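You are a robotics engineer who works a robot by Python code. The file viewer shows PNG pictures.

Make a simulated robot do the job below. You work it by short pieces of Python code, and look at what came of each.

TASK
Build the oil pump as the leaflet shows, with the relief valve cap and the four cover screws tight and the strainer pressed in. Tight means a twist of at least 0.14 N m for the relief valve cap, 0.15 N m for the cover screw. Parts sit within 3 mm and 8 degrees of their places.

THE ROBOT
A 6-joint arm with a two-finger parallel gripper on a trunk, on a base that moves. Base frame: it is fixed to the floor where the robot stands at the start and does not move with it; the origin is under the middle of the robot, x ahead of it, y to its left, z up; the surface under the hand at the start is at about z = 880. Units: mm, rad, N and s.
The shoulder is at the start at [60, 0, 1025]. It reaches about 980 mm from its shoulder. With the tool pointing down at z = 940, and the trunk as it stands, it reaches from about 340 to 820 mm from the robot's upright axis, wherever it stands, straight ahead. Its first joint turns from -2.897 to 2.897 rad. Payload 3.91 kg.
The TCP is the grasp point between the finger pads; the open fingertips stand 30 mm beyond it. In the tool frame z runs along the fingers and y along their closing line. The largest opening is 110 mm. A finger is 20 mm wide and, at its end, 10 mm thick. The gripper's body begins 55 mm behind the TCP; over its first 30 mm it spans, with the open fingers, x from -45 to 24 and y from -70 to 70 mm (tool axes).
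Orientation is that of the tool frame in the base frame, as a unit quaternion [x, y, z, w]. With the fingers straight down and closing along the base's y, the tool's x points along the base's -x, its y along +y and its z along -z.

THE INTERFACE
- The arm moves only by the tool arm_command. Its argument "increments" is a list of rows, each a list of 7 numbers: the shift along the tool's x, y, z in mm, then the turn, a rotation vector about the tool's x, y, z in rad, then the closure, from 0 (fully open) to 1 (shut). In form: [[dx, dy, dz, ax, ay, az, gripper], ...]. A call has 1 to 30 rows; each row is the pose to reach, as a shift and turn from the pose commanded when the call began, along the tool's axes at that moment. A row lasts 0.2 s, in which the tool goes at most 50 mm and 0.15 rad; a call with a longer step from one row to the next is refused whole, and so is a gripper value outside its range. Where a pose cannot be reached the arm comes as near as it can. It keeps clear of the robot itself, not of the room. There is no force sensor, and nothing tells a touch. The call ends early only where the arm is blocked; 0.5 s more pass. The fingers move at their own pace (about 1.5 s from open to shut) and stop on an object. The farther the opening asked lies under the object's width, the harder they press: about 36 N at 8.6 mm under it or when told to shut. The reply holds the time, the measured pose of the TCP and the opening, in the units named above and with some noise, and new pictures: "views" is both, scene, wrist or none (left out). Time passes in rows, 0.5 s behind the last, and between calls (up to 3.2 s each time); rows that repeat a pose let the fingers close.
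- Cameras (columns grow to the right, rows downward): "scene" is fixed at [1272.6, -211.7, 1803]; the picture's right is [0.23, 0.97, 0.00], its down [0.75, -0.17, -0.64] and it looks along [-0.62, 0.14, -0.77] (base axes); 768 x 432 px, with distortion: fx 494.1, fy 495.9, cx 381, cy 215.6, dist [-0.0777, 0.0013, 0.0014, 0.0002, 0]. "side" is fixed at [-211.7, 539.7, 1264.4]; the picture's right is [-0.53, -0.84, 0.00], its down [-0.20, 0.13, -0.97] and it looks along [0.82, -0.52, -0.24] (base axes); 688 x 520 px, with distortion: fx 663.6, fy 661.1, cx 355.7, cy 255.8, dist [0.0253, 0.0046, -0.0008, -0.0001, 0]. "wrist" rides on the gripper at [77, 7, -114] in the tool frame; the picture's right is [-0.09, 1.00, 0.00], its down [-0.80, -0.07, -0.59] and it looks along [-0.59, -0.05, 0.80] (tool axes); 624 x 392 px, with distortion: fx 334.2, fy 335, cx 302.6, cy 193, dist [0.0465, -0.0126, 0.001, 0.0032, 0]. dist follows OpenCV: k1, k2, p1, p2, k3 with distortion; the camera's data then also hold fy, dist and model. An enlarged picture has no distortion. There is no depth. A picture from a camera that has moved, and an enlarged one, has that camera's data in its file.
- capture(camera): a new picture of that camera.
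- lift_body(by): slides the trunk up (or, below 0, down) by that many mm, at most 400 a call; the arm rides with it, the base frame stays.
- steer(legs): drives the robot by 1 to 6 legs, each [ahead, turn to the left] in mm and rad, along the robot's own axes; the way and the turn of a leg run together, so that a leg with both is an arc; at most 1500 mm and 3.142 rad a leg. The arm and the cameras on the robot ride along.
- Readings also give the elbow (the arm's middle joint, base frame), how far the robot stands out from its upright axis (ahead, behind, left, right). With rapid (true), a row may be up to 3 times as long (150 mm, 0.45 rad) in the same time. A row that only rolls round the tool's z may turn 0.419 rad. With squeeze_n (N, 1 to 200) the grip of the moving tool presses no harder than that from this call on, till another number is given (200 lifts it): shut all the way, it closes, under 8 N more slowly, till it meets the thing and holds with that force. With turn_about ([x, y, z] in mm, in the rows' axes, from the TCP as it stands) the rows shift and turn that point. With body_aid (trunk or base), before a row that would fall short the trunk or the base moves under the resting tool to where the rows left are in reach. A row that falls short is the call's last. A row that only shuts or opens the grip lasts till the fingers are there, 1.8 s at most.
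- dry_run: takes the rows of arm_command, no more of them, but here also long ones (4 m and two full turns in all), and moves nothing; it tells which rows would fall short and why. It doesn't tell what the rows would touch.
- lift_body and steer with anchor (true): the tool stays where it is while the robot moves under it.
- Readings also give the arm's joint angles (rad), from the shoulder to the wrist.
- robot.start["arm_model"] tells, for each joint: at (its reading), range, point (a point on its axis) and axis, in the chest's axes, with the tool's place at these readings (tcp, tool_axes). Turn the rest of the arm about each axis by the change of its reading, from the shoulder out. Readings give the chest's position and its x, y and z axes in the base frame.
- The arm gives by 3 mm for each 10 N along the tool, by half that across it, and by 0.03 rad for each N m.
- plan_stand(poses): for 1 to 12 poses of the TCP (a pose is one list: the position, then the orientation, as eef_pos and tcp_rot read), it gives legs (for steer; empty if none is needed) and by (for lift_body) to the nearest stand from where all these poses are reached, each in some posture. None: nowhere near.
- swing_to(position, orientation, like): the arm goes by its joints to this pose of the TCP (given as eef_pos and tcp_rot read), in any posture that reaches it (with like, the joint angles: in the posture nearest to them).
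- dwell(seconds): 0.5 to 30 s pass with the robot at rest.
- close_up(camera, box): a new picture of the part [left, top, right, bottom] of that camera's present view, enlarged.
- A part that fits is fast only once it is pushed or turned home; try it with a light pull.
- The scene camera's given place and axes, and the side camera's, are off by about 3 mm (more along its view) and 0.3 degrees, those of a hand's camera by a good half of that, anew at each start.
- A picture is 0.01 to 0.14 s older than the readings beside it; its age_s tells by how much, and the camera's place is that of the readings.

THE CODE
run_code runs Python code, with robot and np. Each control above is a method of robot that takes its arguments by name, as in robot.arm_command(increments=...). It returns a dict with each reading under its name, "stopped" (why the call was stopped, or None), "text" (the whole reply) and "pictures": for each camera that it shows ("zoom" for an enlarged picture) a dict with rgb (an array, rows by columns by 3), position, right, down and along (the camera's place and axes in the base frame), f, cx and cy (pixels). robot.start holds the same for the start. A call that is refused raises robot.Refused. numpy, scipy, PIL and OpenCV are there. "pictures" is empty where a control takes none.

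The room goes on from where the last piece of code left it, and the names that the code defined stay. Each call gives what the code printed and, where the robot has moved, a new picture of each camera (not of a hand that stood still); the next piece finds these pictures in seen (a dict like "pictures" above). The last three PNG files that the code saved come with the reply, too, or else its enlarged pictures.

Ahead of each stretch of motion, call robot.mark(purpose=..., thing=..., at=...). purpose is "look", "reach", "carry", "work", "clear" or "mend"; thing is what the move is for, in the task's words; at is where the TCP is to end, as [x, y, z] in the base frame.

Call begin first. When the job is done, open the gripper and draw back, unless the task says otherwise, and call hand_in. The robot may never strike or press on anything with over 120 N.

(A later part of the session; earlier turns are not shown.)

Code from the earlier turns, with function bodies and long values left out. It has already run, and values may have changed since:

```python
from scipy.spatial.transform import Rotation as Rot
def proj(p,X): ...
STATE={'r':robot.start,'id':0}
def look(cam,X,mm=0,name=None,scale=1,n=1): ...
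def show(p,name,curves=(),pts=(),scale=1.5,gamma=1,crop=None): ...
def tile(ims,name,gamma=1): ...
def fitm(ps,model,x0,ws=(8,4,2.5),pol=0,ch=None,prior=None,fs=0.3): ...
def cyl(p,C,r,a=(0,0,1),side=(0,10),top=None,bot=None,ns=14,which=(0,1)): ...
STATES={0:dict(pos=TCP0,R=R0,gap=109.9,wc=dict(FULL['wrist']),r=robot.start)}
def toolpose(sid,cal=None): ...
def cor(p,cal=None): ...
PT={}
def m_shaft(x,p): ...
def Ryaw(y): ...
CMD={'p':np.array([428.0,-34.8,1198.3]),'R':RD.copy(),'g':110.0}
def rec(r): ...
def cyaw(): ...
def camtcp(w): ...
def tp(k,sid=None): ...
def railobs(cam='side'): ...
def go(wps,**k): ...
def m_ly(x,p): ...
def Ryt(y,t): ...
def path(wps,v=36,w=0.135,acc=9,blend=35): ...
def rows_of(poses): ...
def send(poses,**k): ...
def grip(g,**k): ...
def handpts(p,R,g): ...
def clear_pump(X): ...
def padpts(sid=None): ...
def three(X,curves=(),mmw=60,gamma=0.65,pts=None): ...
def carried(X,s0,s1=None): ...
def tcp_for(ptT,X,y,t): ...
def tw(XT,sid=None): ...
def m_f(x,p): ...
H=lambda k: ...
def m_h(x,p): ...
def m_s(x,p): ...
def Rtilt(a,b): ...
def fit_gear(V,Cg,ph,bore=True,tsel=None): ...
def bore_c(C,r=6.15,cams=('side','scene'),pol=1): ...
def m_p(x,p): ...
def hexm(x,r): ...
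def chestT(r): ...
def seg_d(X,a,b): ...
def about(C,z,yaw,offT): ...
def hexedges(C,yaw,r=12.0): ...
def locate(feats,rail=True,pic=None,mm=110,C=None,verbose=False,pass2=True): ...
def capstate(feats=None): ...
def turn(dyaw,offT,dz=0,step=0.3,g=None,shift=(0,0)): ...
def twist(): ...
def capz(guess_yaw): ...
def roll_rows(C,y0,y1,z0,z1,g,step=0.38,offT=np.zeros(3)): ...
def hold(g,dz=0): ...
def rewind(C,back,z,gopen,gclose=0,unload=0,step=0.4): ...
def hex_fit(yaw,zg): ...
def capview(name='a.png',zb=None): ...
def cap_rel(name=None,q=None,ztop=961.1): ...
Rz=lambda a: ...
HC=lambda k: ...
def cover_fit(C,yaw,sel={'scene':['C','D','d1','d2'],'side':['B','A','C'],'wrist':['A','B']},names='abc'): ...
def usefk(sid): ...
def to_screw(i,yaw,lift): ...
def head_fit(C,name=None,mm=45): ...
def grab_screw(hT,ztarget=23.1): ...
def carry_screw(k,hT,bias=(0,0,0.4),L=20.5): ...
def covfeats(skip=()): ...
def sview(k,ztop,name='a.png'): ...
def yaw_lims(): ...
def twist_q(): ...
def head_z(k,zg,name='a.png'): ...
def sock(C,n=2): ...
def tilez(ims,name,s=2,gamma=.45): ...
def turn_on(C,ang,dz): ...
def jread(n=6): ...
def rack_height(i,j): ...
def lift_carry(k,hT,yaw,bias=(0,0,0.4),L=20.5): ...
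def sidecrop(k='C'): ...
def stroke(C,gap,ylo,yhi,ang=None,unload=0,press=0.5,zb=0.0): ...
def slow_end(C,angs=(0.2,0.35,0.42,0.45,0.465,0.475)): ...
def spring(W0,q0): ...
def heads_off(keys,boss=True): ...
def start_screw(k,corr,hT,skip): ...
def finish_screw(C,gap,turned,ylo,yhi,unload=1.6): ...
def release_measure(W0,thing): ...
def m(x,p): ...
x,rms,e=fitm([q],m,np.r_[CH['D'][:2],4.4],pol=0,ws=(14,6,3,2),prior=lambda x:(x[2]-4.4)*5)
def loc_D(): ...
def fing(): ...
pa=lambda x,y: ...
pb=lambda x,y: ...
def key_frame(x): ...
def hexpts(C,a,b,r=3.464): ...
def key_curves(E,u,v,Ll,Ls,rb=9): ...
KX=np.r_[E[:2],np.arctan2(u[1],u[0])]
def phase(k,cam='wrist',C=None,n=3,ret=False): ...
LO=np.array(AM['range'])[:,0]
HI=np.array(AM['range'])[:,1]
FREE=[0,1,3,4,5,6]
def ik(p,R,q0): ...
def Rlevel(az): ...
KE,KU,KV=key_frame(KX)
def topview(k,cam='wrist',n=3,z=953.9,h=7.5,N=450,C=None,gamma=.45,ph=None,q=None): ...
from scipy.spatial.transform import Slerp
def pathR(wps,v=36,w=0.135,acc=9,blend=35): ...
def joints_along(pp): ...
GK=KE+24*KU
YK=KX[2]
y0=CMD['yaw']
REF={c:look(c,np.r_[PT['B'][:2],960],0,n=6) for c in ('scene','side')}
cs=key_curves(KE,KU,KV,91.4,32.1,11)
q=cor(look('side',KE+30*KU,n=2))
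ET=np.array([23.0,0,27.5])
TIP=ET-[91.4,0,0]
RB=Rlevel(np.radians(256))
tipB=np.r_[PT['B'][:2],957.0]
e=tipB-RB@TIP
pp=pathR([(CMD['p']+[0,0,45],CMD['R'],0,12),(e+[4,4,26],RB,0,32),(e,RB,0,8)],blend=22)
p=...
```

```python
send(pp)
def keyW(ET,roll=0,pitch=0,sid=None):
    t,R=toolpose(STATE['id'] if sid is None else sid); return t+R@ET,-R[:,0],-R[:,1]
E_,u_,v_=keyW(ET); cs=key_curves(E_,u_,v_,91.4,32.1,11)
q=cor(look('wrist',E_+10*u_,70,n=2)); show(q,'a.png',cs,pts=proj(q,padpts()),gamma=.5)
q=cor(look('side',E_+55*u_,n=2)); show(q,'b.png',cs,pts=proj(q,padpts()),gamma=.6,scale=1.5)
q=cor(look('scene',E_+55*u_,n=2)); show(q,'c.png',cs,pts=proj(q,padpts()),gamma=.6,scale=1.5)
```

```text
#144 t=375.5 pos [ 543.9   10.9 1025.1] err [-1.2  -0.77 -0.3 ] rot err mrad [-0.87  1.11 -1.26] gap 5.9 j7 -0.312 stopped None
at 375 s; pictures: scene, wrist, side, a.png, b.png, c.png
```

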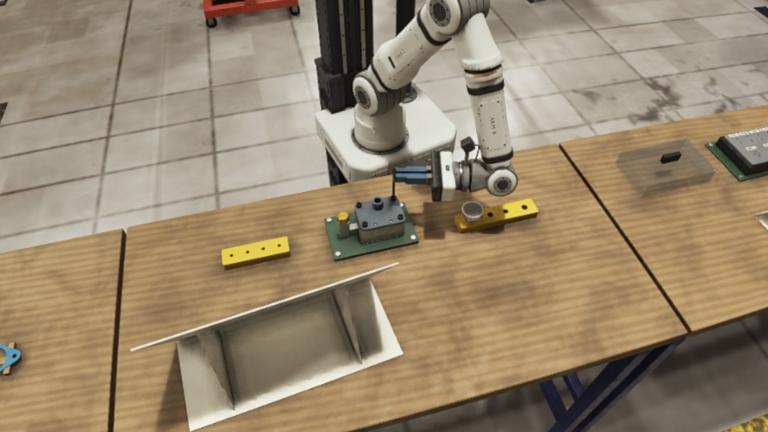

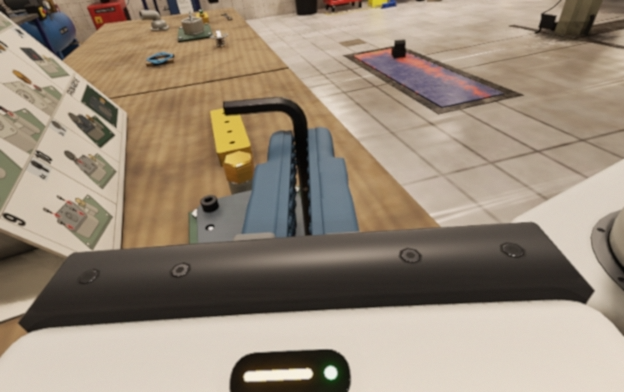

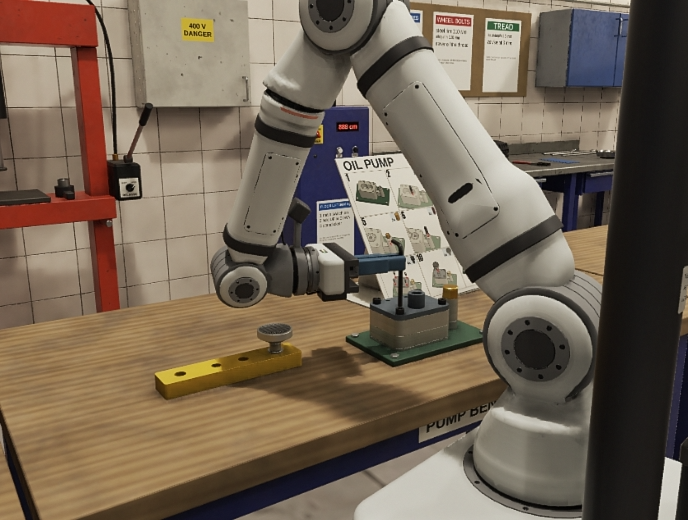

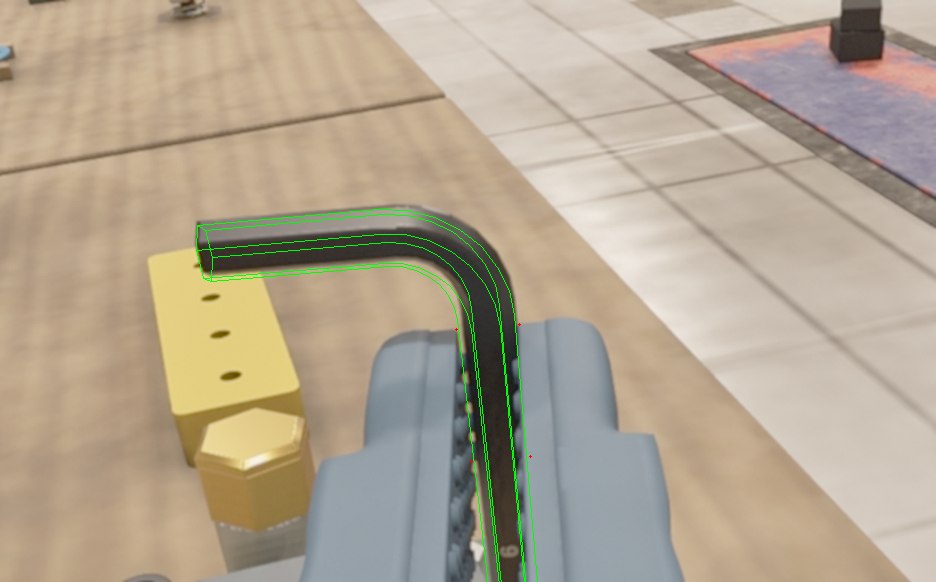

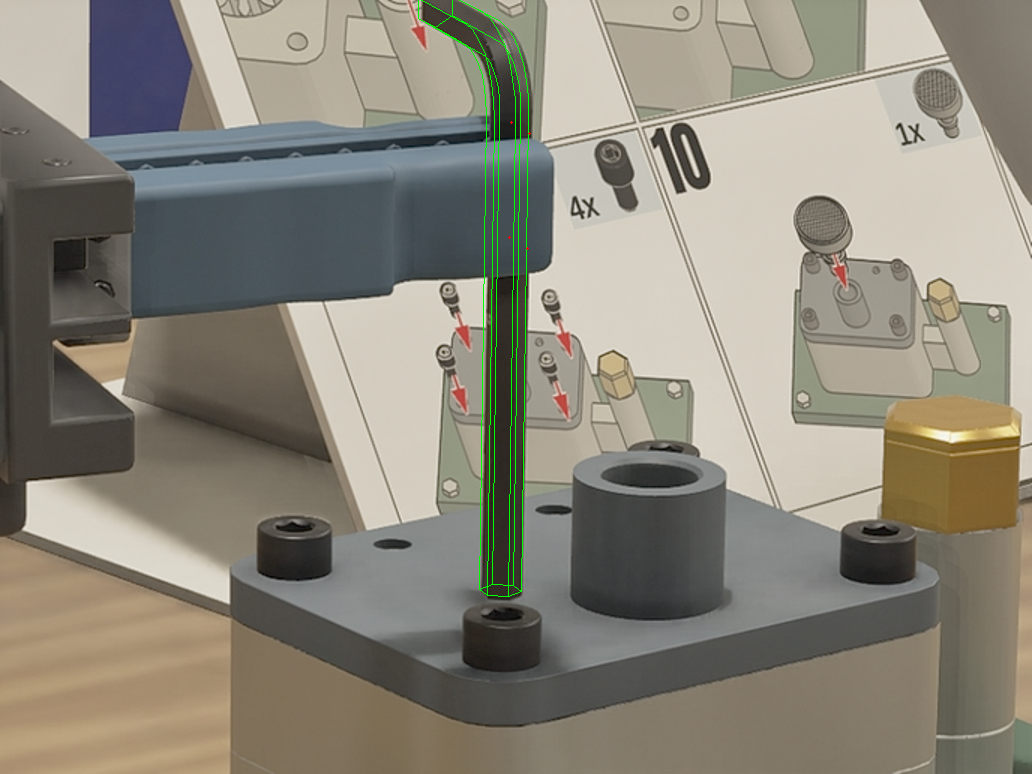

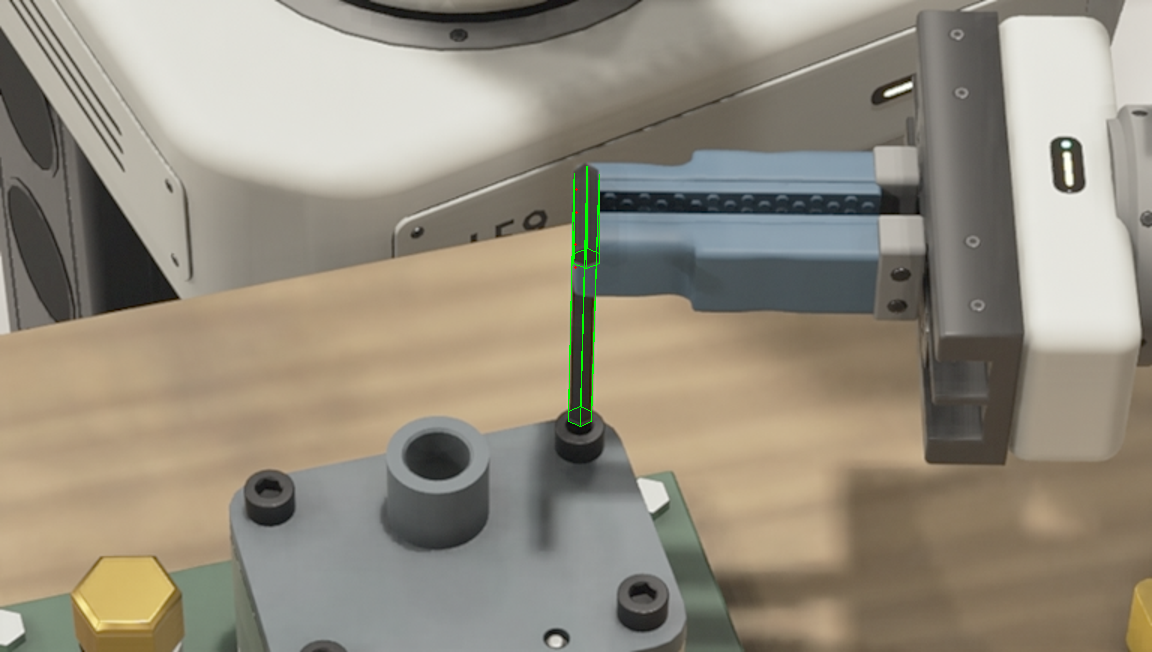

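```python
def keyax(x):
    a=np.array([x[3]*1e-3,x[4]*1e-3,1.]); a/=np.linalg.norm(a); v=np.array([np.cos(x[5]),np.sin(x[5]),0]); v-=a*(v@a); v/=np.linalg.norm(v); return x[:3],a,v,np.cross(a,v)
def sil(p,C,ax,e1,e2,ss,r=3.42):
    """silhouette edges of a hex bar through C along ax; corners along e1"""
    w=np.cross(ax,p['position']-C); w/=np.linalg.norm(w); cn=[r*(np.cos(t)*e1+np.sin(t)*e2) for t in np.radians(np.arange(0,360,60))]; X=[];N=[]
    for s in(-1,1):
        c=max(cn,key=lambda c:s*(c@w)); X.append(C+c+np.outer(ss,ax)); N.append(np.tile(s*w,(len(ss),1)))
    X=np.concatenate(X); return X,np.concatenate(N),np.tile(ax,(len(X),1))
def key_model(spec):
    def m(x,p):
        T,a,v,n=keyax(x); sp=spec[p['cam']]; parts=[]
        for lo,hi in sp.get('long',()): parts.append(sil(p,T,a,v,n,np.linspace(lo,hi,max(4,int((hi-lo)/1.5)))))
        for lo,hi in sp.get('short',()): parts.append(sil(p,T+91.4*a,v,a,n,np.linspace(lo,hi,8)))
        if sp.get('tip'):
            c=p['position']-T; X=[];Tt=[]
            for t in np.radians(np.arange(30,390,60)):
                nn=np.cos(t)*v+np.sin(t)*n; tt=np.cross(a,nn)
                if nn@sp['tip']>0.45: X+= [T+3.0*nn+s*tt for s in(-1,0,1)]; Tt+=[tt]*3
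            parts.append((np.array(X),np.tile(-a,(len(X),1)),np.array(Tt)))
        return tuple(np.concatenate([q[i] for q in parts]) for i in range(3))
    return m
def kcurves(x): T,a,v,n=keyax(x); return key_curves(T+91.4*a,-a,v,91.4,32.1,11)
def head_in(q,k):
    m=lambda x,p: cyl(p,[x[0],x[1],954.0],6.45,side=(1,7),top=(0.3,6.25),bot=(8,6.45))
    x,rms,e=fitm([q],m,PT[k][:2],pol=1,ws=(4,3,2)); return x-PT[k][:2],rms
for c in REF:
    for k in 'ABC': print(c,k,head_in(cor(REF[c]),k))
qs=cor(look('side',E_+55*u_,n=4)); qc=cor(look('scene',E_+55*u_,n=6))
hv=lambda q,X:(lambda d:d/np.linalg.norm(d))((q['position']-X)*[1,1,0])
spec=dict(side=dict(long=[(1,14),(20,30),(44,52)],short=[(14,29)],tip=hv(qs,tipB)),scene=dict(long=[(6,45)],short=[(14,29)]))
x0=np.r_[E_+91.4*u_,0,0,np.arctan2(v_[1],v_[0])]; m=key_model(spec)
KXW,rms,e=fitm([qs,qc],m,x0,pol=1,ws=(4,3,2),prior=lambda x:[(x[5]-x0[5])*10]); print('tip-socket',KXW[:3]-np.r_[PT['B'][:2],954],'tilt',KXW[3:5],'az',np.degrees(KXW[5])%60,rms)
def crop_at(q,X,s,h=200): uv=proj(q,X)*s; return tuple(int(v) for v in np.r_[uv-h,uv+h])
tile([np.array(show(q,None,pts=proj(q,m(KXW,q)[0]),gamma=.6,scale=s,crop=crop_at(q,tipB+[0,0,4],s,300))) for q,s in((qs,5),(qc,7))],'a.png')
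```

```text
scene A (array([-0.12, -0.05]), 0.13364645271786513)
scene B (array([-0.14, -0.09]), 0.15822565164987423)
scene C (array([-0.09, -0.11]), 0.16720866434328233)
side A (array([ 0.26, -0.15]), 0.09301282956422265)
side B (array([ 0.36, -0.31]), 0.07815676982270559)
side C (array([ 0.36, -0.29]), 0.07851152119563182)
Traceback (most recent call last):
  File "code123", line 32, in <module>
    KXW,rms,e=fitm([qs,qc],m,x0,pol=1,ws=(4,3,2),prior=lambda x:[(x[5]-x0[5])*10]); print('tip-socket',KXW[:3]-np.r_[PT['B'][:2],954],'tilt',KXW[3:5],'az',np.degrees(KXW[5])%60,rms)
              ~~~~^^^^^^^^^^^^^^^^^^^^^^^^^^^^^^^^^^^^^^^^^^^^^^^^^^^^^^^^^^^^^^^^
  File "code12", line 8, in fitm
    X,Nn,T=model(x,p); uv=proj(p,X); t=proj(p,X+0.01*T)-uv; t/=np.linalg.norm(t,axis=1)[:,None]
           ~~~~~^^^^^
  File "code123", line 14, in m
    if sp.get('tip'):
       ~~~~~~^^^^^^^
ValueError: The truth value of an array with more than one element is ambiguous. Use a.any() or a.all()
at 375 s; pictures: 1134_zoom.png, 1135_zoom.png, 1136_zoom.png
```

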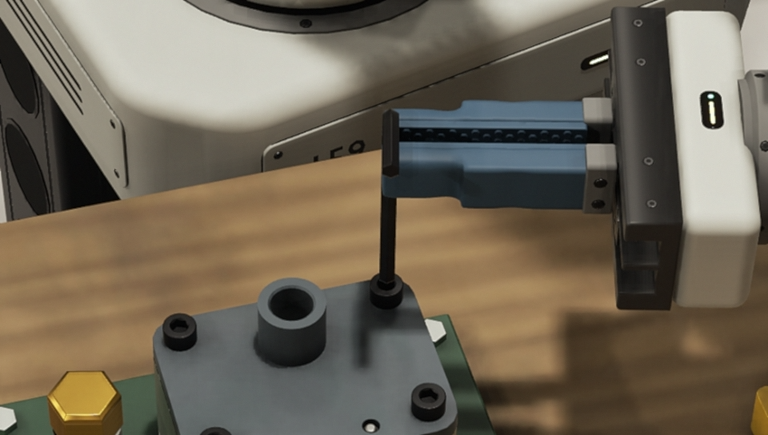

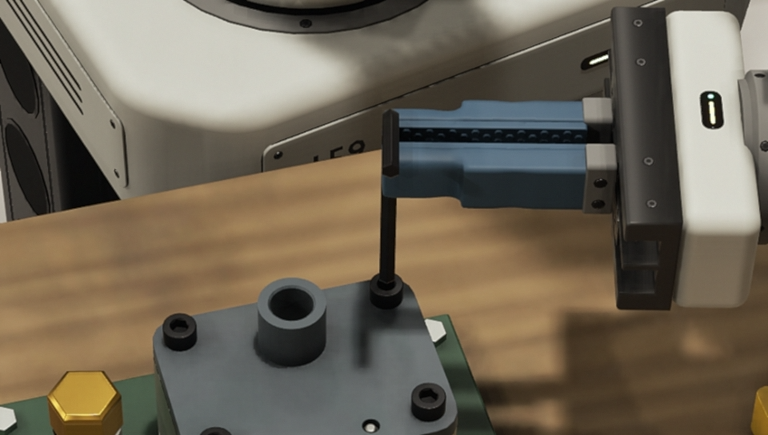

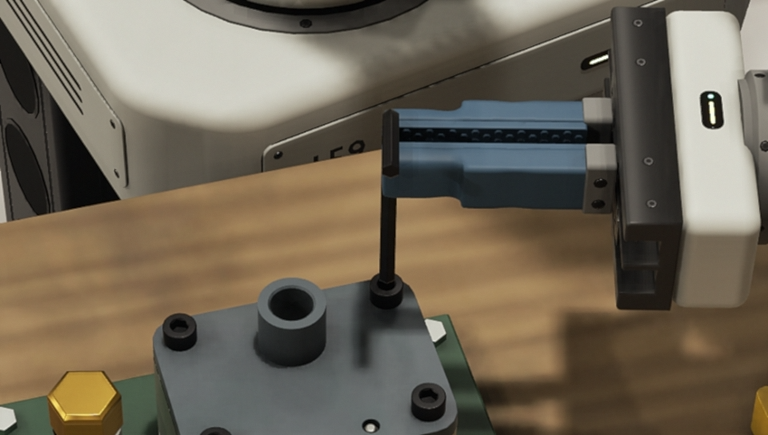

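```python
def key_model(spec):
    def m(x,p):
        T,a,v,n=keyax(x); sp=spec[p['cam']]; parts=[]
        for lo,hi in sp.get('long',()): parts.append(sil(p,T,a,v,n,np.linspace(lo,hi,max(4,int((hi-lo)/1.5)))))
        for lo,hi in sp.get('short',()): parts.append(sil(p,T+91.4*a,v,a,n,np.linspace(lo,hi,8)))
        if 'tip' in sp:
            c=hv(p,T); t0=np.arctan2(c@n,c@v); k=np.round((t0-np.pi/6)/(np.pi/3)); X=[];Tt=[]
            t=np.pi/6+k*np.pi/3; nn=np.cos(t)*v+np.sin(t)*n; tt=np.cross(a,nn)
            X=[T+2.95*nn+s*tt for s in np.linspace(-1.2,1.2,7)]
            parts.append((np.array(X),np.tile(-a,(7,1)),np.tile(tt,(7,1))))
        return tuple(np.concatenate([q[i] for q in parts]) for i in range(3))
    return m
HOFF={(c,k):head_in(cor(REF[c]),k)[0] for c in REF for k in 'ABC'}; HOFF['scene','D']=head_in(cor(REF['scene']),'D')[0]; HOFF['side','D']=HOFF['side','C']
def corh(p,k):
    q=cor(p); q['position']=q['position']-np.r_[HOFF[p['cam'],k],0]; return q
def fit_key(k,x0,spec,name='a.png',ws=(4,3,2),pr=None,zc=45):
    X=np.r_[PT[k][:2],954+zc]; Qs=[corh(look(c,X,n=4 if c=='side' else 6),k) for c in spec]; m=key_model(spec)
    x,rms,e=fitm(Qs,m,x0,pol=1,ws=ws,prior=pr); print('tip-socket',x[:3]-np.r_[PT[k][:2],954],'tilt mrad',x[3:5],'az %.1f'%(np.degrees(x[5])%60),'rms %.2f'%rms)
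    tile([np.array(show(q,None,pts=proj(q,m(x,q)[0]),gamma=.6,scale=s,crop=crop_at(q,np.r_[PT[k][:2],961],s,300))) for q,s in zip(Qs,[5 if c=='side' else 7 for c in spec])],name)
    return x
spec=dict(side=dict(long=[(1,14),(20,30),(44,52)],short=[(14,29)],tip=1),scene=dict(long=[(6,45)],short=[(14,29)]))
KXW=fit_key('B',x0,spec)
```

```text
tip-socket [0.1  0.11 3.27] tilt mrad [-4.52  1.53] az 45.4 rms 0.17
Traceback (most recent call last):
  File "code124", line 22, in <module>
    KXW=fit_key('B',x0,spec)
  File "code124", line 19, in fit_key
    tile([np.array(show(q,None,pts=proj(q,m(x,q)[0]),gamma=.6,scale=s,crop=crop_at(q,np.r_[PT[k][:2],961],s,300))) for q,s in zip(Qs,[5 if c=='side' else 7 for c in spec])],name)
                                                                           ^^^^^^^
NameError: name 'crop_at' is not defined
at 375 s; pictures: 1144_zoom.png, 1145_zoom.png, 1146_zoom.png
```

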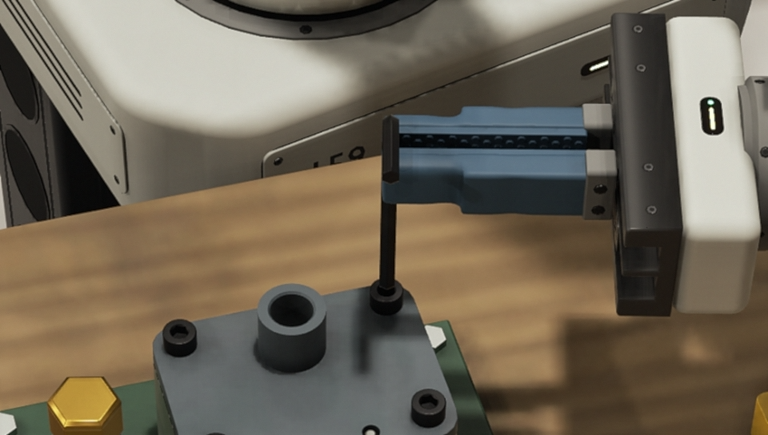

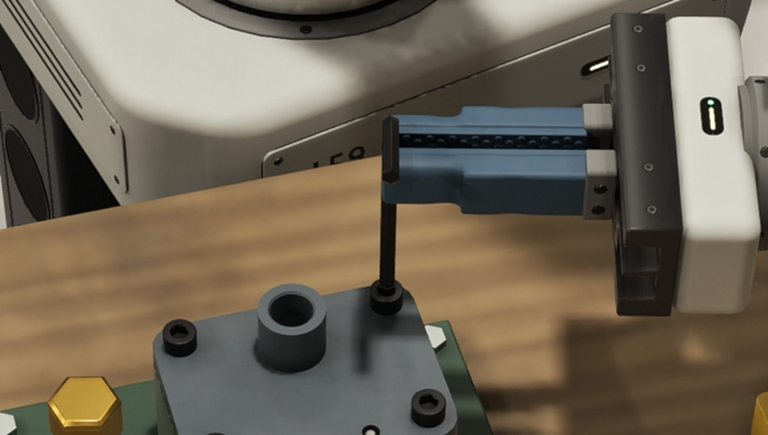

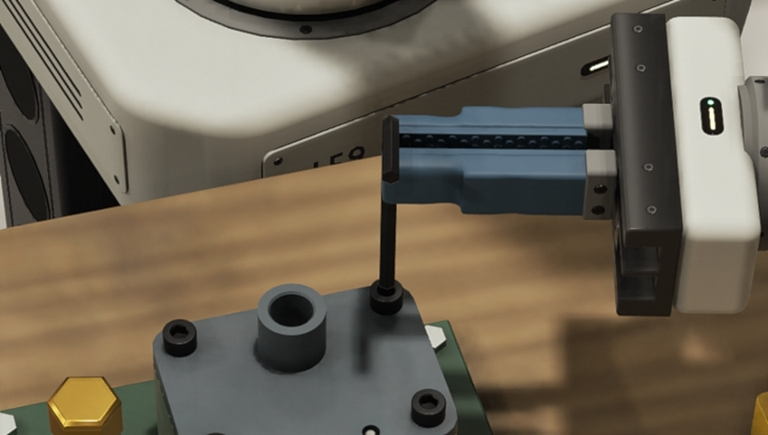

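```python
def crop_at(q,X,s,h=200): uv=proj(q,X)*s; return tuple(int(v) for v in np.r_[uv-h,uv+h])
def shift(d,n=3,g=None,R=None):
    return [(CMD['p']+np.array(d)*(i+1)/n,CMD['R'],CMD['g'] if g is None else g,CMD['yaw'],0.) for i in range(n)]
robot.mark(purpose='work',thing='hex key into the cover screw in hole B',at=[float(v) for v in CMD['p']+[0,0,-8.5]])
send(shift([-0.1,-0.1,-5.0],4))
spec=dict(side=dict(long=[(7,17),(24,34),(46,52)],short=[(14,29)]),scene=dict(long=[(12,45)],short=[(14,29)]))
x1=KXW.copy(); x1[2]-=4.2
KXW=fit_key('B',x1,spec,ws=(7,4,3,2))
```

```text
#145 t=376.6 pos [ 545.4   10.9 1022.2] err [ 0.4  -0.67  1.8 ] rot err mrad [-7.31 -2.12  0.72] gap 5.9 j7 -0.3 stopped None
Traceback (most recent call last):
  File "code125", line 7, in <module>
    x1=KXW.copy(); x1[2]-=4.2
       ^^^
NameError: name 'KXW' is not defined
at 377 s; pictures: scene, wrist, side
```

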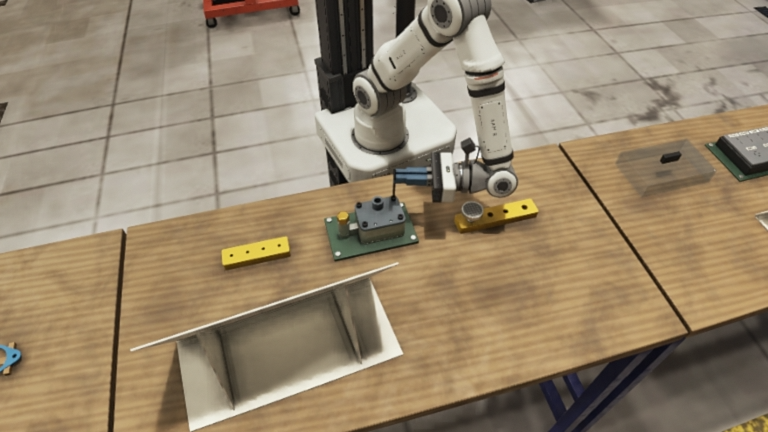

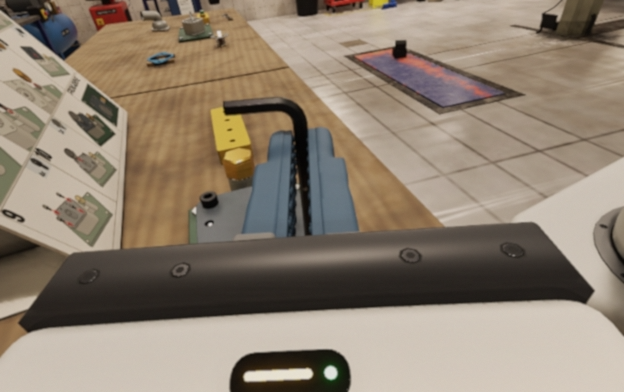

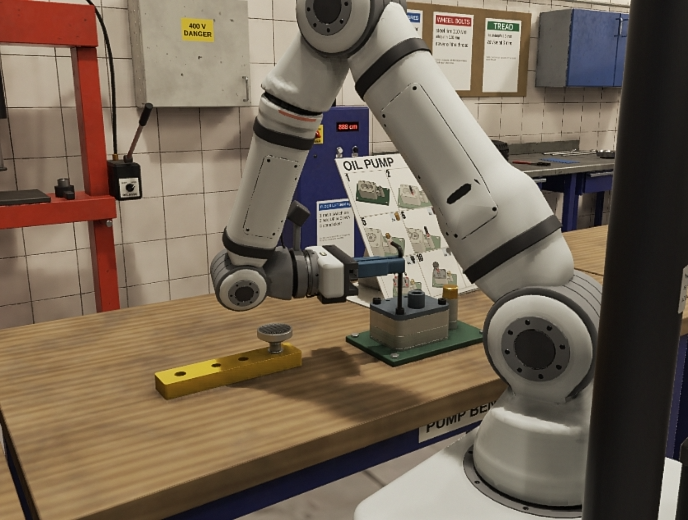

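```python
x1=np.r_[PT['B'][:2],953.8,-4,1,np.radians(345.4)]
KXW=fit_key('B',x1,spec,ws=(7,4,3,2))
print(STATES[STATE['id']]['pos']-CMD['p'],STATES[STATE['id']-1]['pos']-STATES[STATE['id']-1]['cmd']['p'])
```

```text
tip-socket [-0.06  0.97 -0.17] tilt mrad [-6.02  3.28] az 45.3 rms 0.18
[1.2  1.45 2.49] [0.68 0.06 0.85]
at 377 s; pictures: a.png
```

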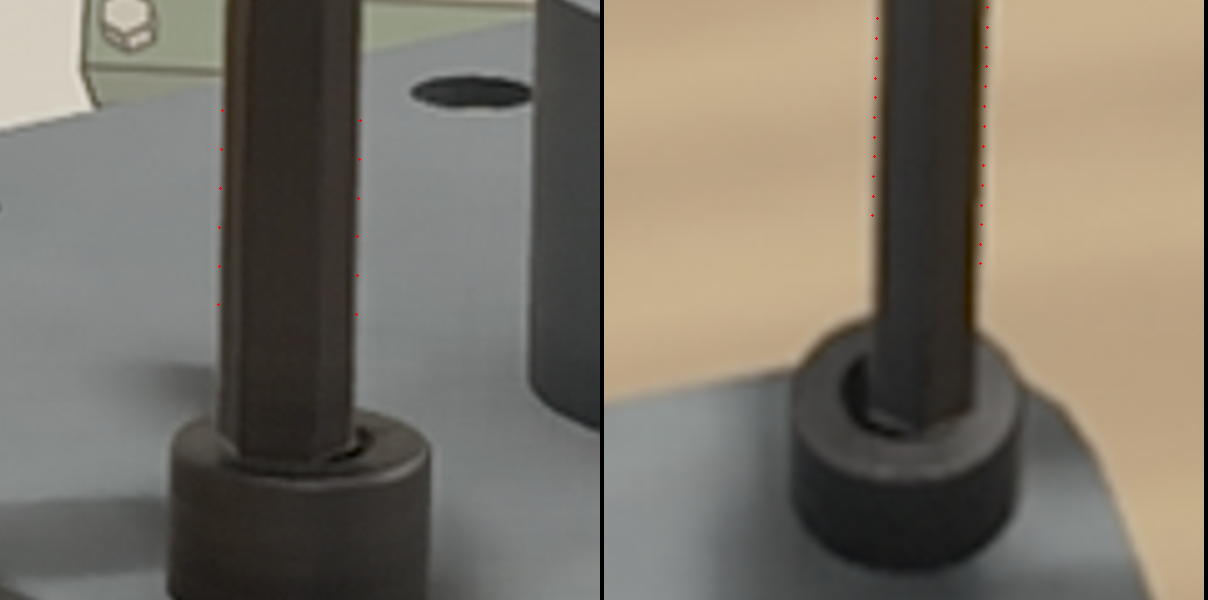

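```python
send(shift([0,-1.2,0.4],4))
x1=KXW.copy(); x1[1]-=0.9; x1[2]-=0.5
KXW=fit_key('B',x1,spec,ws=(7,4,3,2))
print(STATES[STATE['id']]['pos']-CMD['p'])
```

```text
#146 t=377.6 pos [ 543.9   10.4 1020. ] err [-1.1   0.03 -0.8 ] rot err mrad [1.11 0.87 0.72] gap 5.9 j7 -0.304 stopped None
tip-socket [-0.14 -0.05 -1.86] tilt mrad [-7.79  0.2 ] az 45.4 rms 0.16
[1.09 1.49 0.41]
at 378 s; pictures: scene, wrist, side, a.png
```

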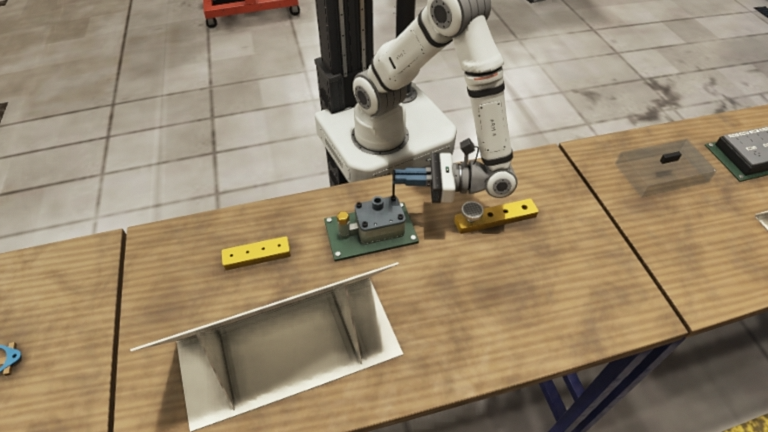

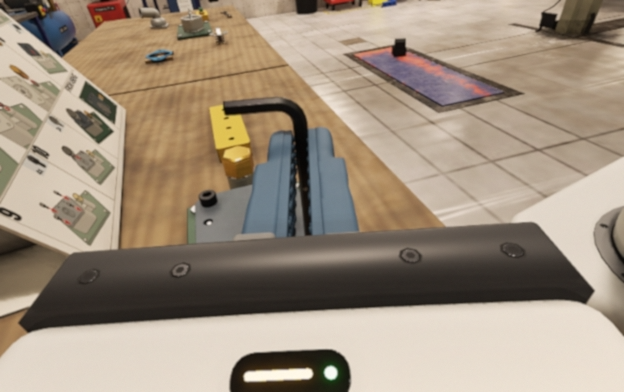

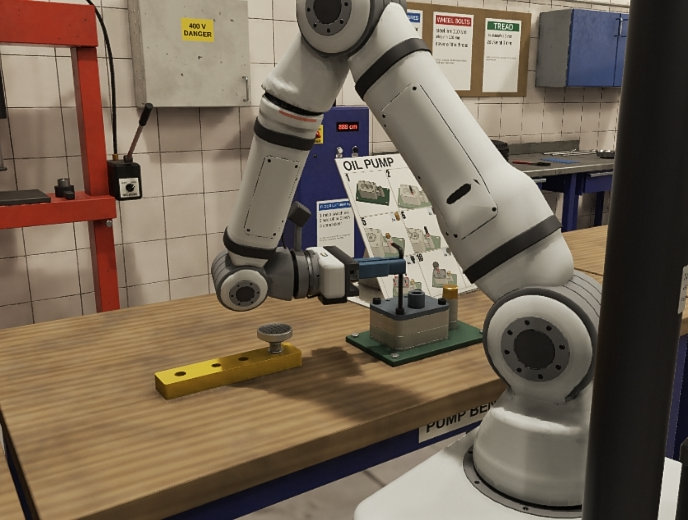

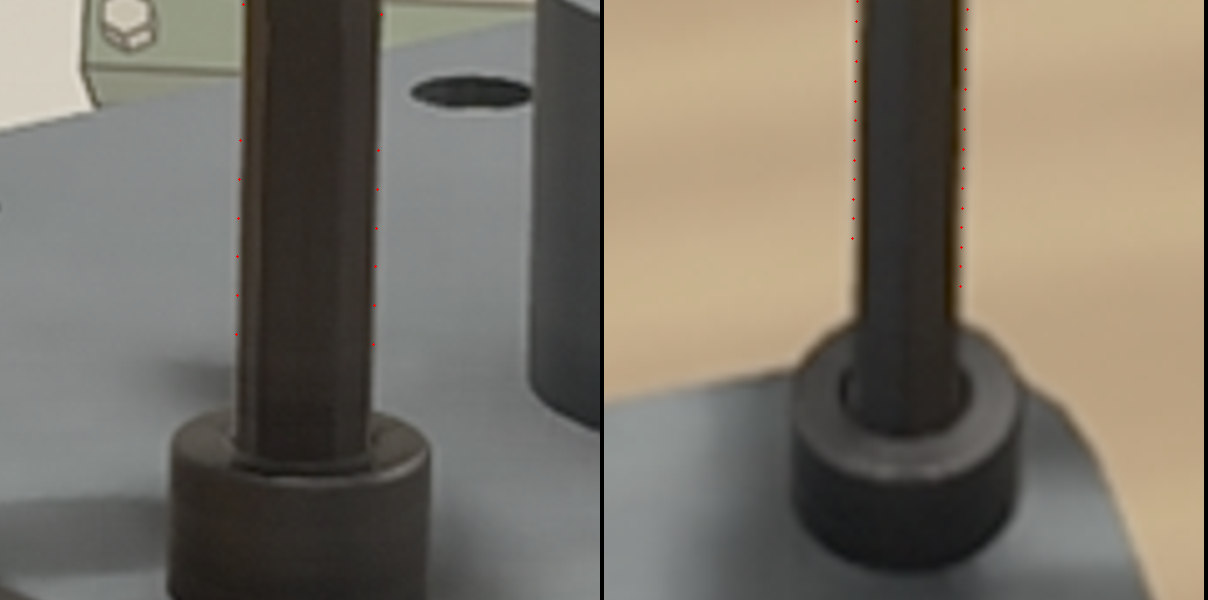

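```python
send(shift([0,0,-4.2],3))
x1=KXW.copy(); x1[2]-=3.0
spec=dict(side=dict(long=[(11,20),(27,36),(47,52)],short=[(14,29)]),scene=dict(long=[(16,46)],short=[(14,29)]))
KXW=fit_key('B',x1,spec,ws=(7,4,3,2),name='b.png')
print(STATES[STATE['id']]['pos']-CMD['p'])
if KXW[2]<950.3:
    robot.mark(purpose='clear',thing='hex key (stand it in the socket)',at=[float(v) for v in CMD['p']])
    send([hold(0,0.8),hold(16,0.8),hold(16,0.8)])
    KXW=fit_key('B',KXW,spec,ws=(14,7,4,3,2))
    q=cor(look('side',KXW[:3]+[0,0,55],n=1)); show(q,'c.png',kcurves(KXW),gamma=.6,scale=1.5)
```

```text
#147 t=378.4 pos [ 545.2   10.7 1016.9] err [0.2  0.33 0.3 ] rot err mrad [-1.98  0.24 -0.15] gap 5.9 j7 -0.297 stopped None
tip-socket [-0.08 -0.   -4.91] tilt mrad [-3.59  0.88] az 45.5 rms 0.17
[1.51 1.65 1.46]
#148 t=379.2 pos [ 544.7    9.7 1016.4] err [-0.3  -0.67 -1.  ] rot err mrad [ 0.    0.   -2.13] gap 16.0 j7 -0.298 stopped None
tip-socket [-0.58  0.39 -4.92] tilt mrad [ 61.46 -22.17] az 43.8 rms 0.22
at 379 s; pictures: scene, wrist, side, b.png, a.png, c.png
```

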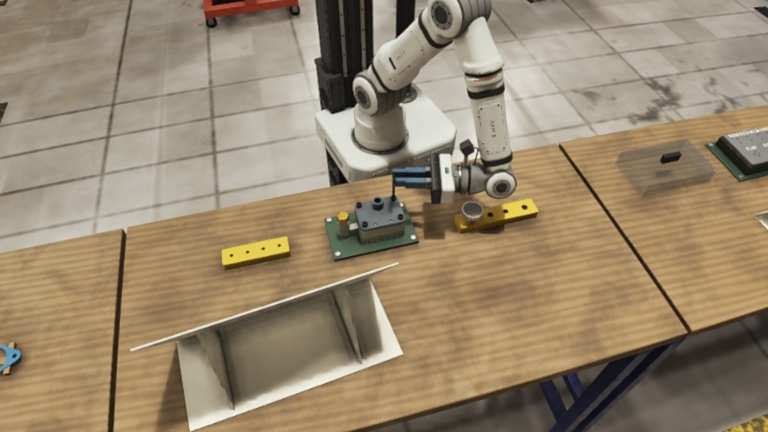

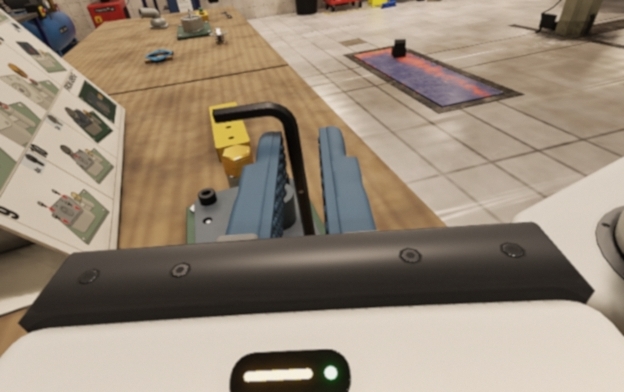

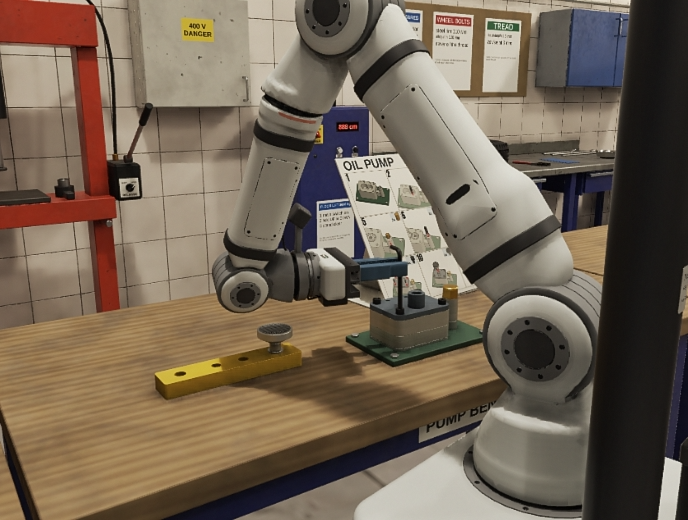

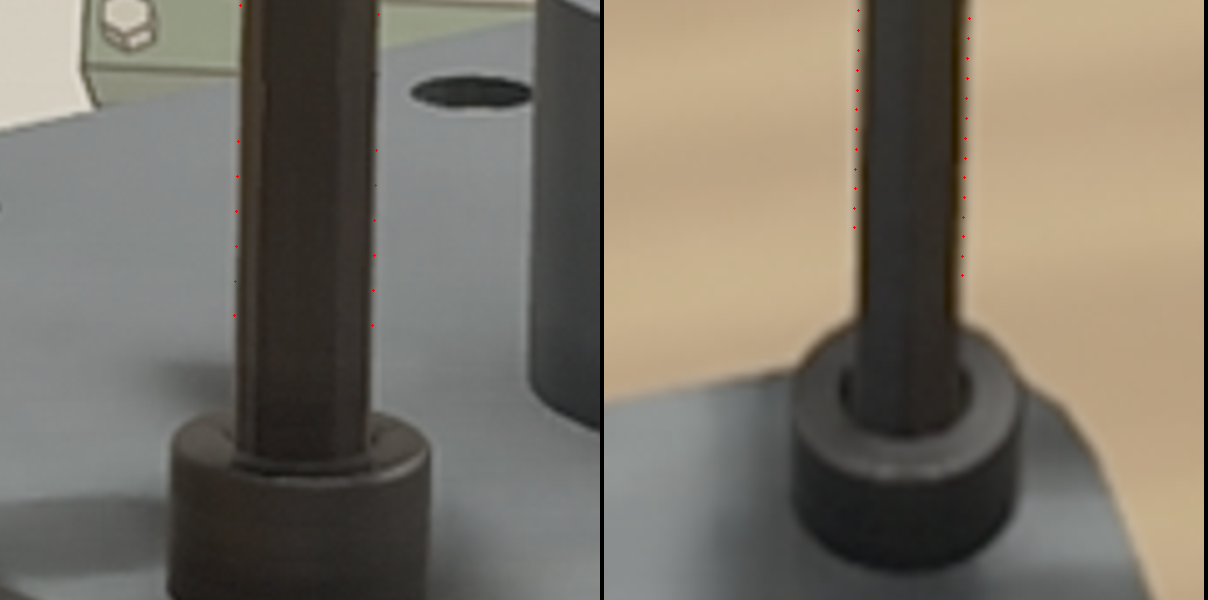

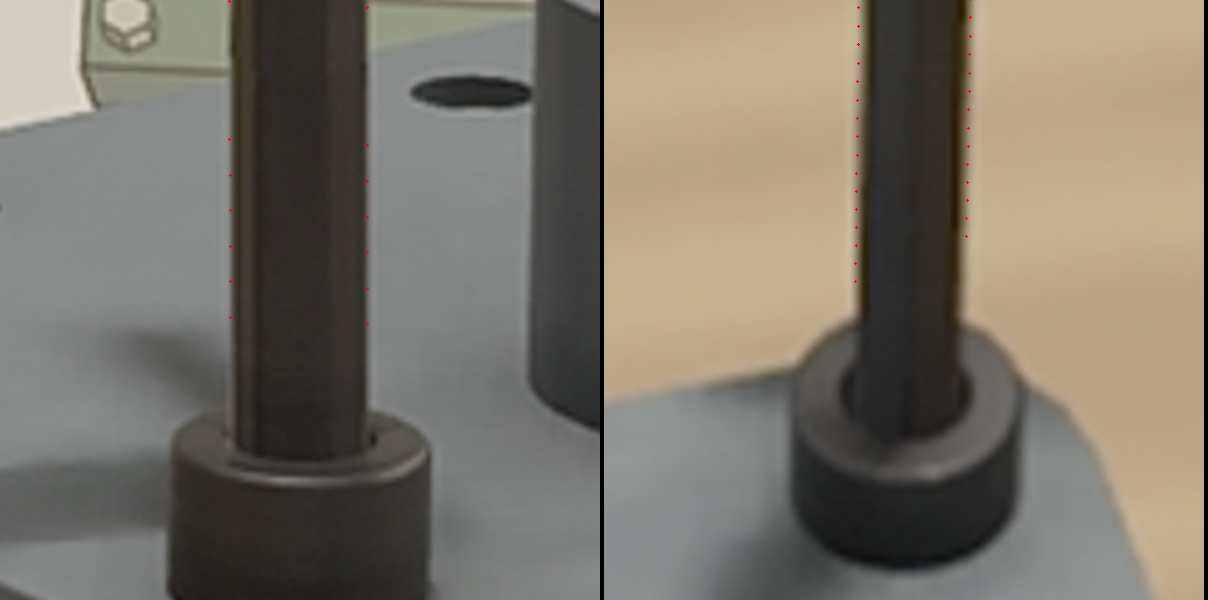

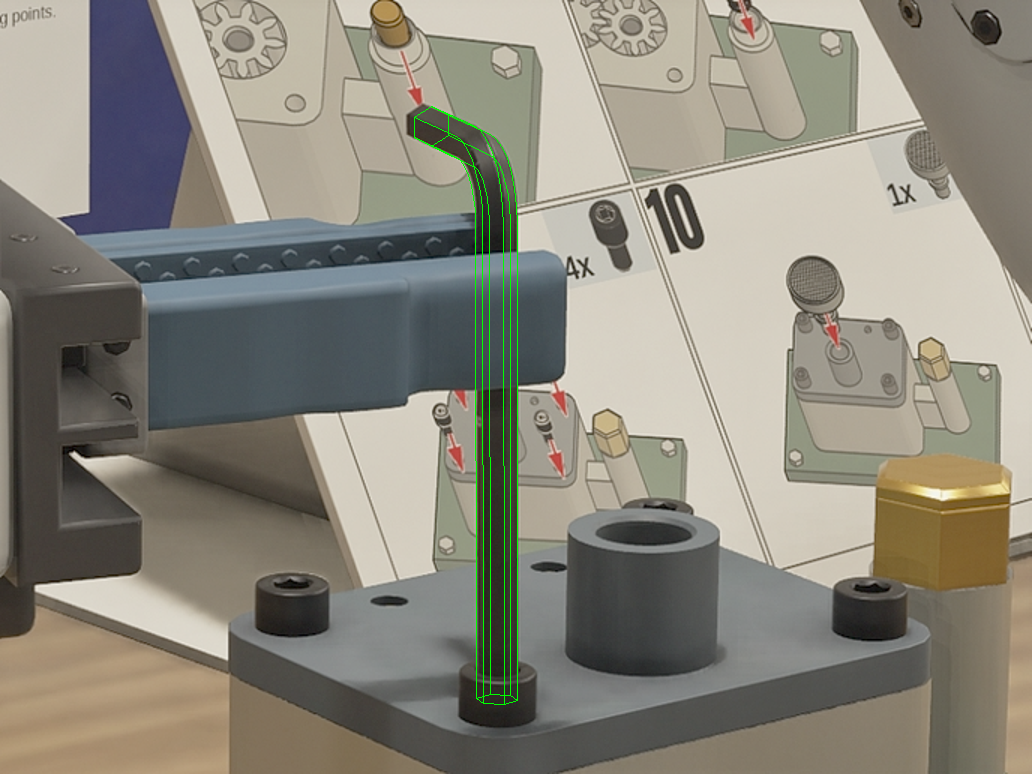

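```python
def lean_fit(k,x0,ws=(20,10,5,3,2)):
    qw=cor(look('wrist',x0[:3]+[0,0,70],70,n=2)); X=np.r_[PT[k][:2],1000]
    Qs=[corh(look('side',X,n=3),k),corh(look('scene',X,n=4),k)]
    sp=dict(spec); m=key_model(sp)
    x,rms,e=fitm(Qs,m,x0,pol=1,ws=(10,6,3,2),prior=lambda x:np.r_[(x[:2]-PT[k][:2]+5e-3*x[3:5]*0.5)*5,(x[2]-949.1)*10])
    print('tip-socket',x[:3]-np.r_[PT[k][:2],954],'tilt mrad',x[3:5],'az %.1f'%(np.degrees(x[5])%60),'rms %.2f'%rms)
    show(qw,'a.png',kcurves(x),pts=proj(qw,padpts()),gamma=.6); show(Qs[0],'b.png',kcurves(x),gamma=.6); return x
send([hold(23),hold(23),hold(23)])
x1=KXW.copy(); x1[3:5]*=1.4
KXW=lean_fit('B',x1)
```

```text
#149 t=380.2 pos [ 544.9    9.8 1016.2] err [-0.1  -0.57 -1.2 ] rot err mrad [-1.74  2.23  1.84] gap 23.2 j7 -0.298 stopped None
tip-socket [-0.2  -0.01 -4.89] tilt mrad [ 73.06 -11.84] az 44.4 rms 0.28
at 381 s; pictures: scene, wrist, side, a.png, b.png
```

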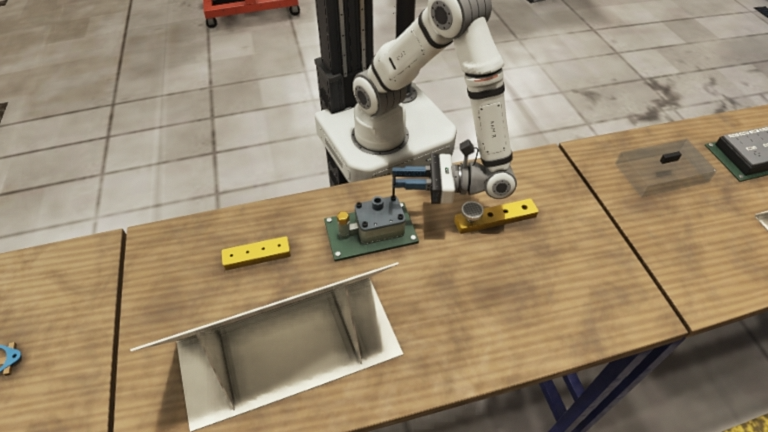

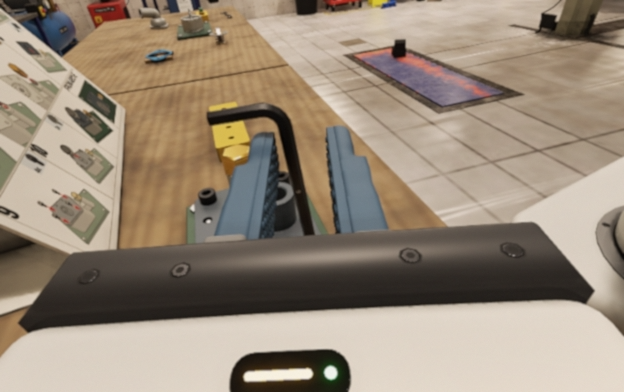

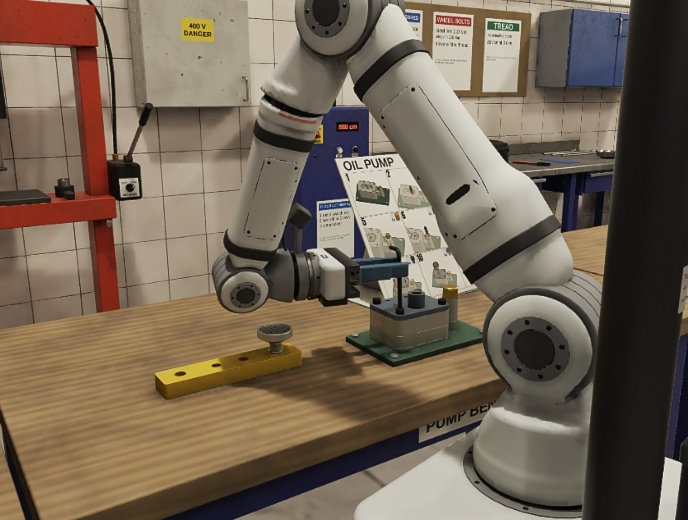

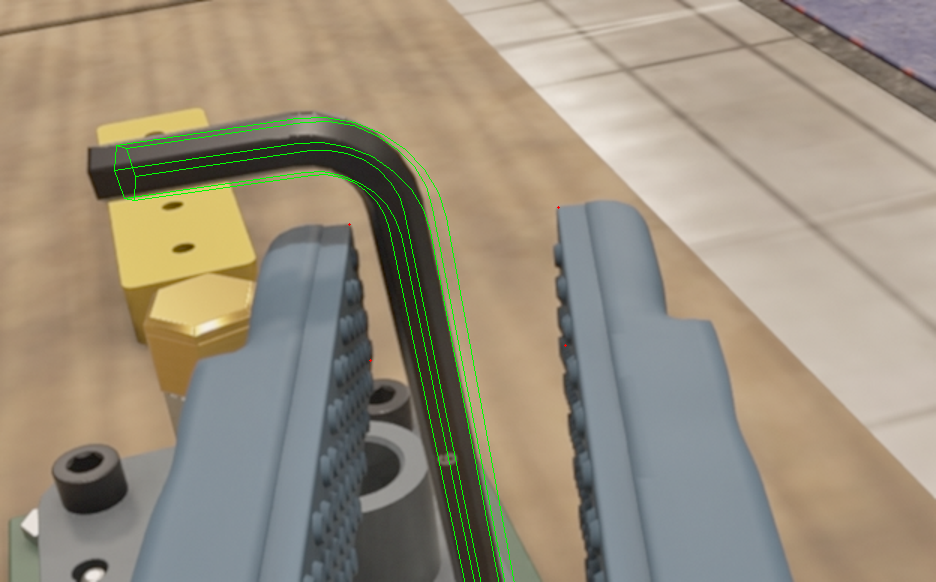

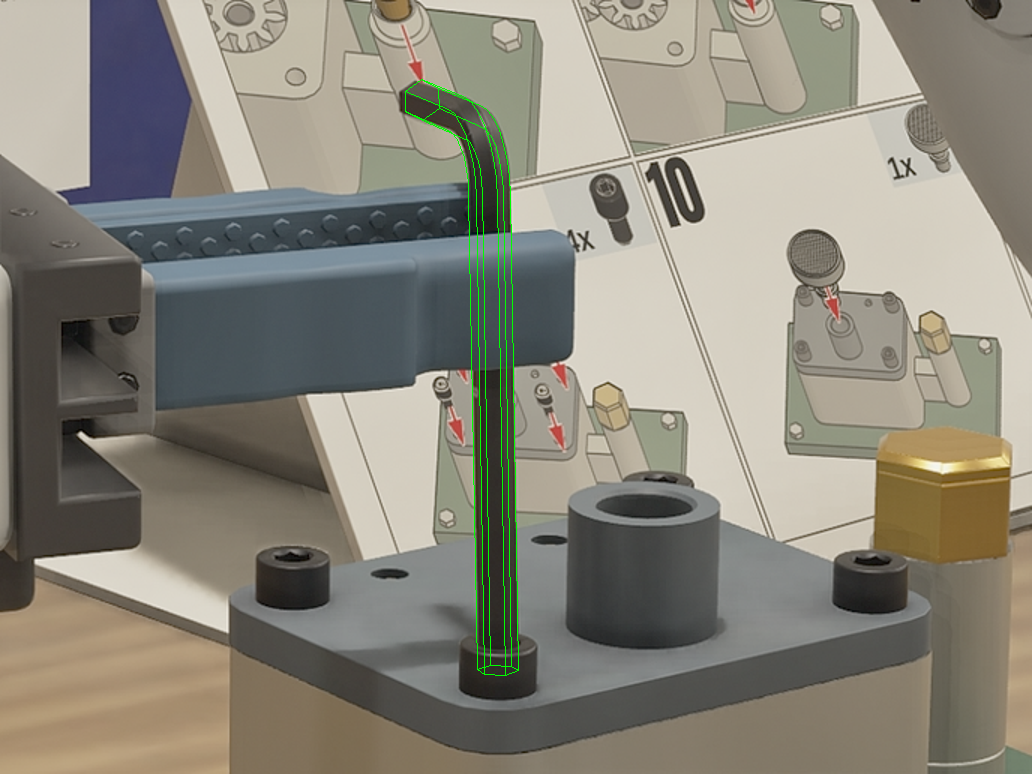

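```python
q=cor(look('wrist',KXW[:3]+[0,0,80],45,n=2)); show(q,'a.png',pts=proj(q,padpts()),gamma=.6)
print(robot.capture(camera='side')['text'][:200])
T,a,v,n=keyax(KXW); Ek=T+91.4*a; print(Ek,a,v,np.degrees(KXW[5]))
# tool for the grip from above: z along -a, x along -v
def Rkey(a,v): z=-a; x=-v; return np.stack([x,np.cross(z,x),z],1)
R2=Rkey(a,v); ET2=np.array([5.5,0,9.0]); G2=Ek-R2@ET2; print(G2)
back=CMD['p']-CMD['R'][:,2]*30+[0,0,12]
mid=Slerp([0,1],Rot.from_matrix([CMD['R'],R2]))
pp=pathR([(back,CMD['R'],30,14),(np.r_[Ek[:2]+[14,40],1108],mid(0.6).as_matrix(),28),(G2+a*46,R2,26,30),(G2,R2,24,9)],blend=20,w=0.145)
Q=joints_along(pp)
def fingers(p):
    g=p[2]/2; P=np.array([[x,s*(g+y),z] for x in np.linspace(-10,10,5) for s in(-1,1) for y in(0,5,10,14) for z in np.linspace(-55,30,18) if not(y==14 and z>5)])
    P=np.r_[P,[[x,y,-55] for x in np.linspace(-45,24,8) for y in np.linspace(-70,70,15)]]
    return p[0]+P@p[1].T
KP=np.r_[T+np.outer(np.linspace(0,91.4,60),a),Ek+np.outer(np.linspace(0,32,20),v)]
print([round(float(np.min(np.linalg.norm(fingers(p)[:,None]-KP[None],axis=2))-3.5),1) for p in pp])
print(robot.dry_run(increments=rows_of(pp))['text'][:300]); print(Q[-1])
```

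```text
taken
[ 544.9   -16.11 1040.26] [ 0.07 -0.01  1.  ] [ 0.96 -0.27 -0.07] 344.4411187107536
[ 550.84  -17.69 1048.83]
rows 25 min margin [2.47 1.38 0.35 1.97 0.14 2.68] max step [0.05 0.05 0.03 0.06 0.07 0.04]
[3.1, 10.3, 20.3, 19.8, 17.5, 16.0, 16.1, 19.4, 24.3, 29.9, 36.1, 42.0, 40.7, 36.5, 32.7, 29.5, 27.0, 25.4, 24.6, 19.5, 13.0, 9.1, 8.8, 8.6, 8.5]
every row is in reach
[ 0.39 -0.06  0.    2.22  0.    1.06  0.14]
at 381 s; pictures: scene, wrist, side, a.png
```

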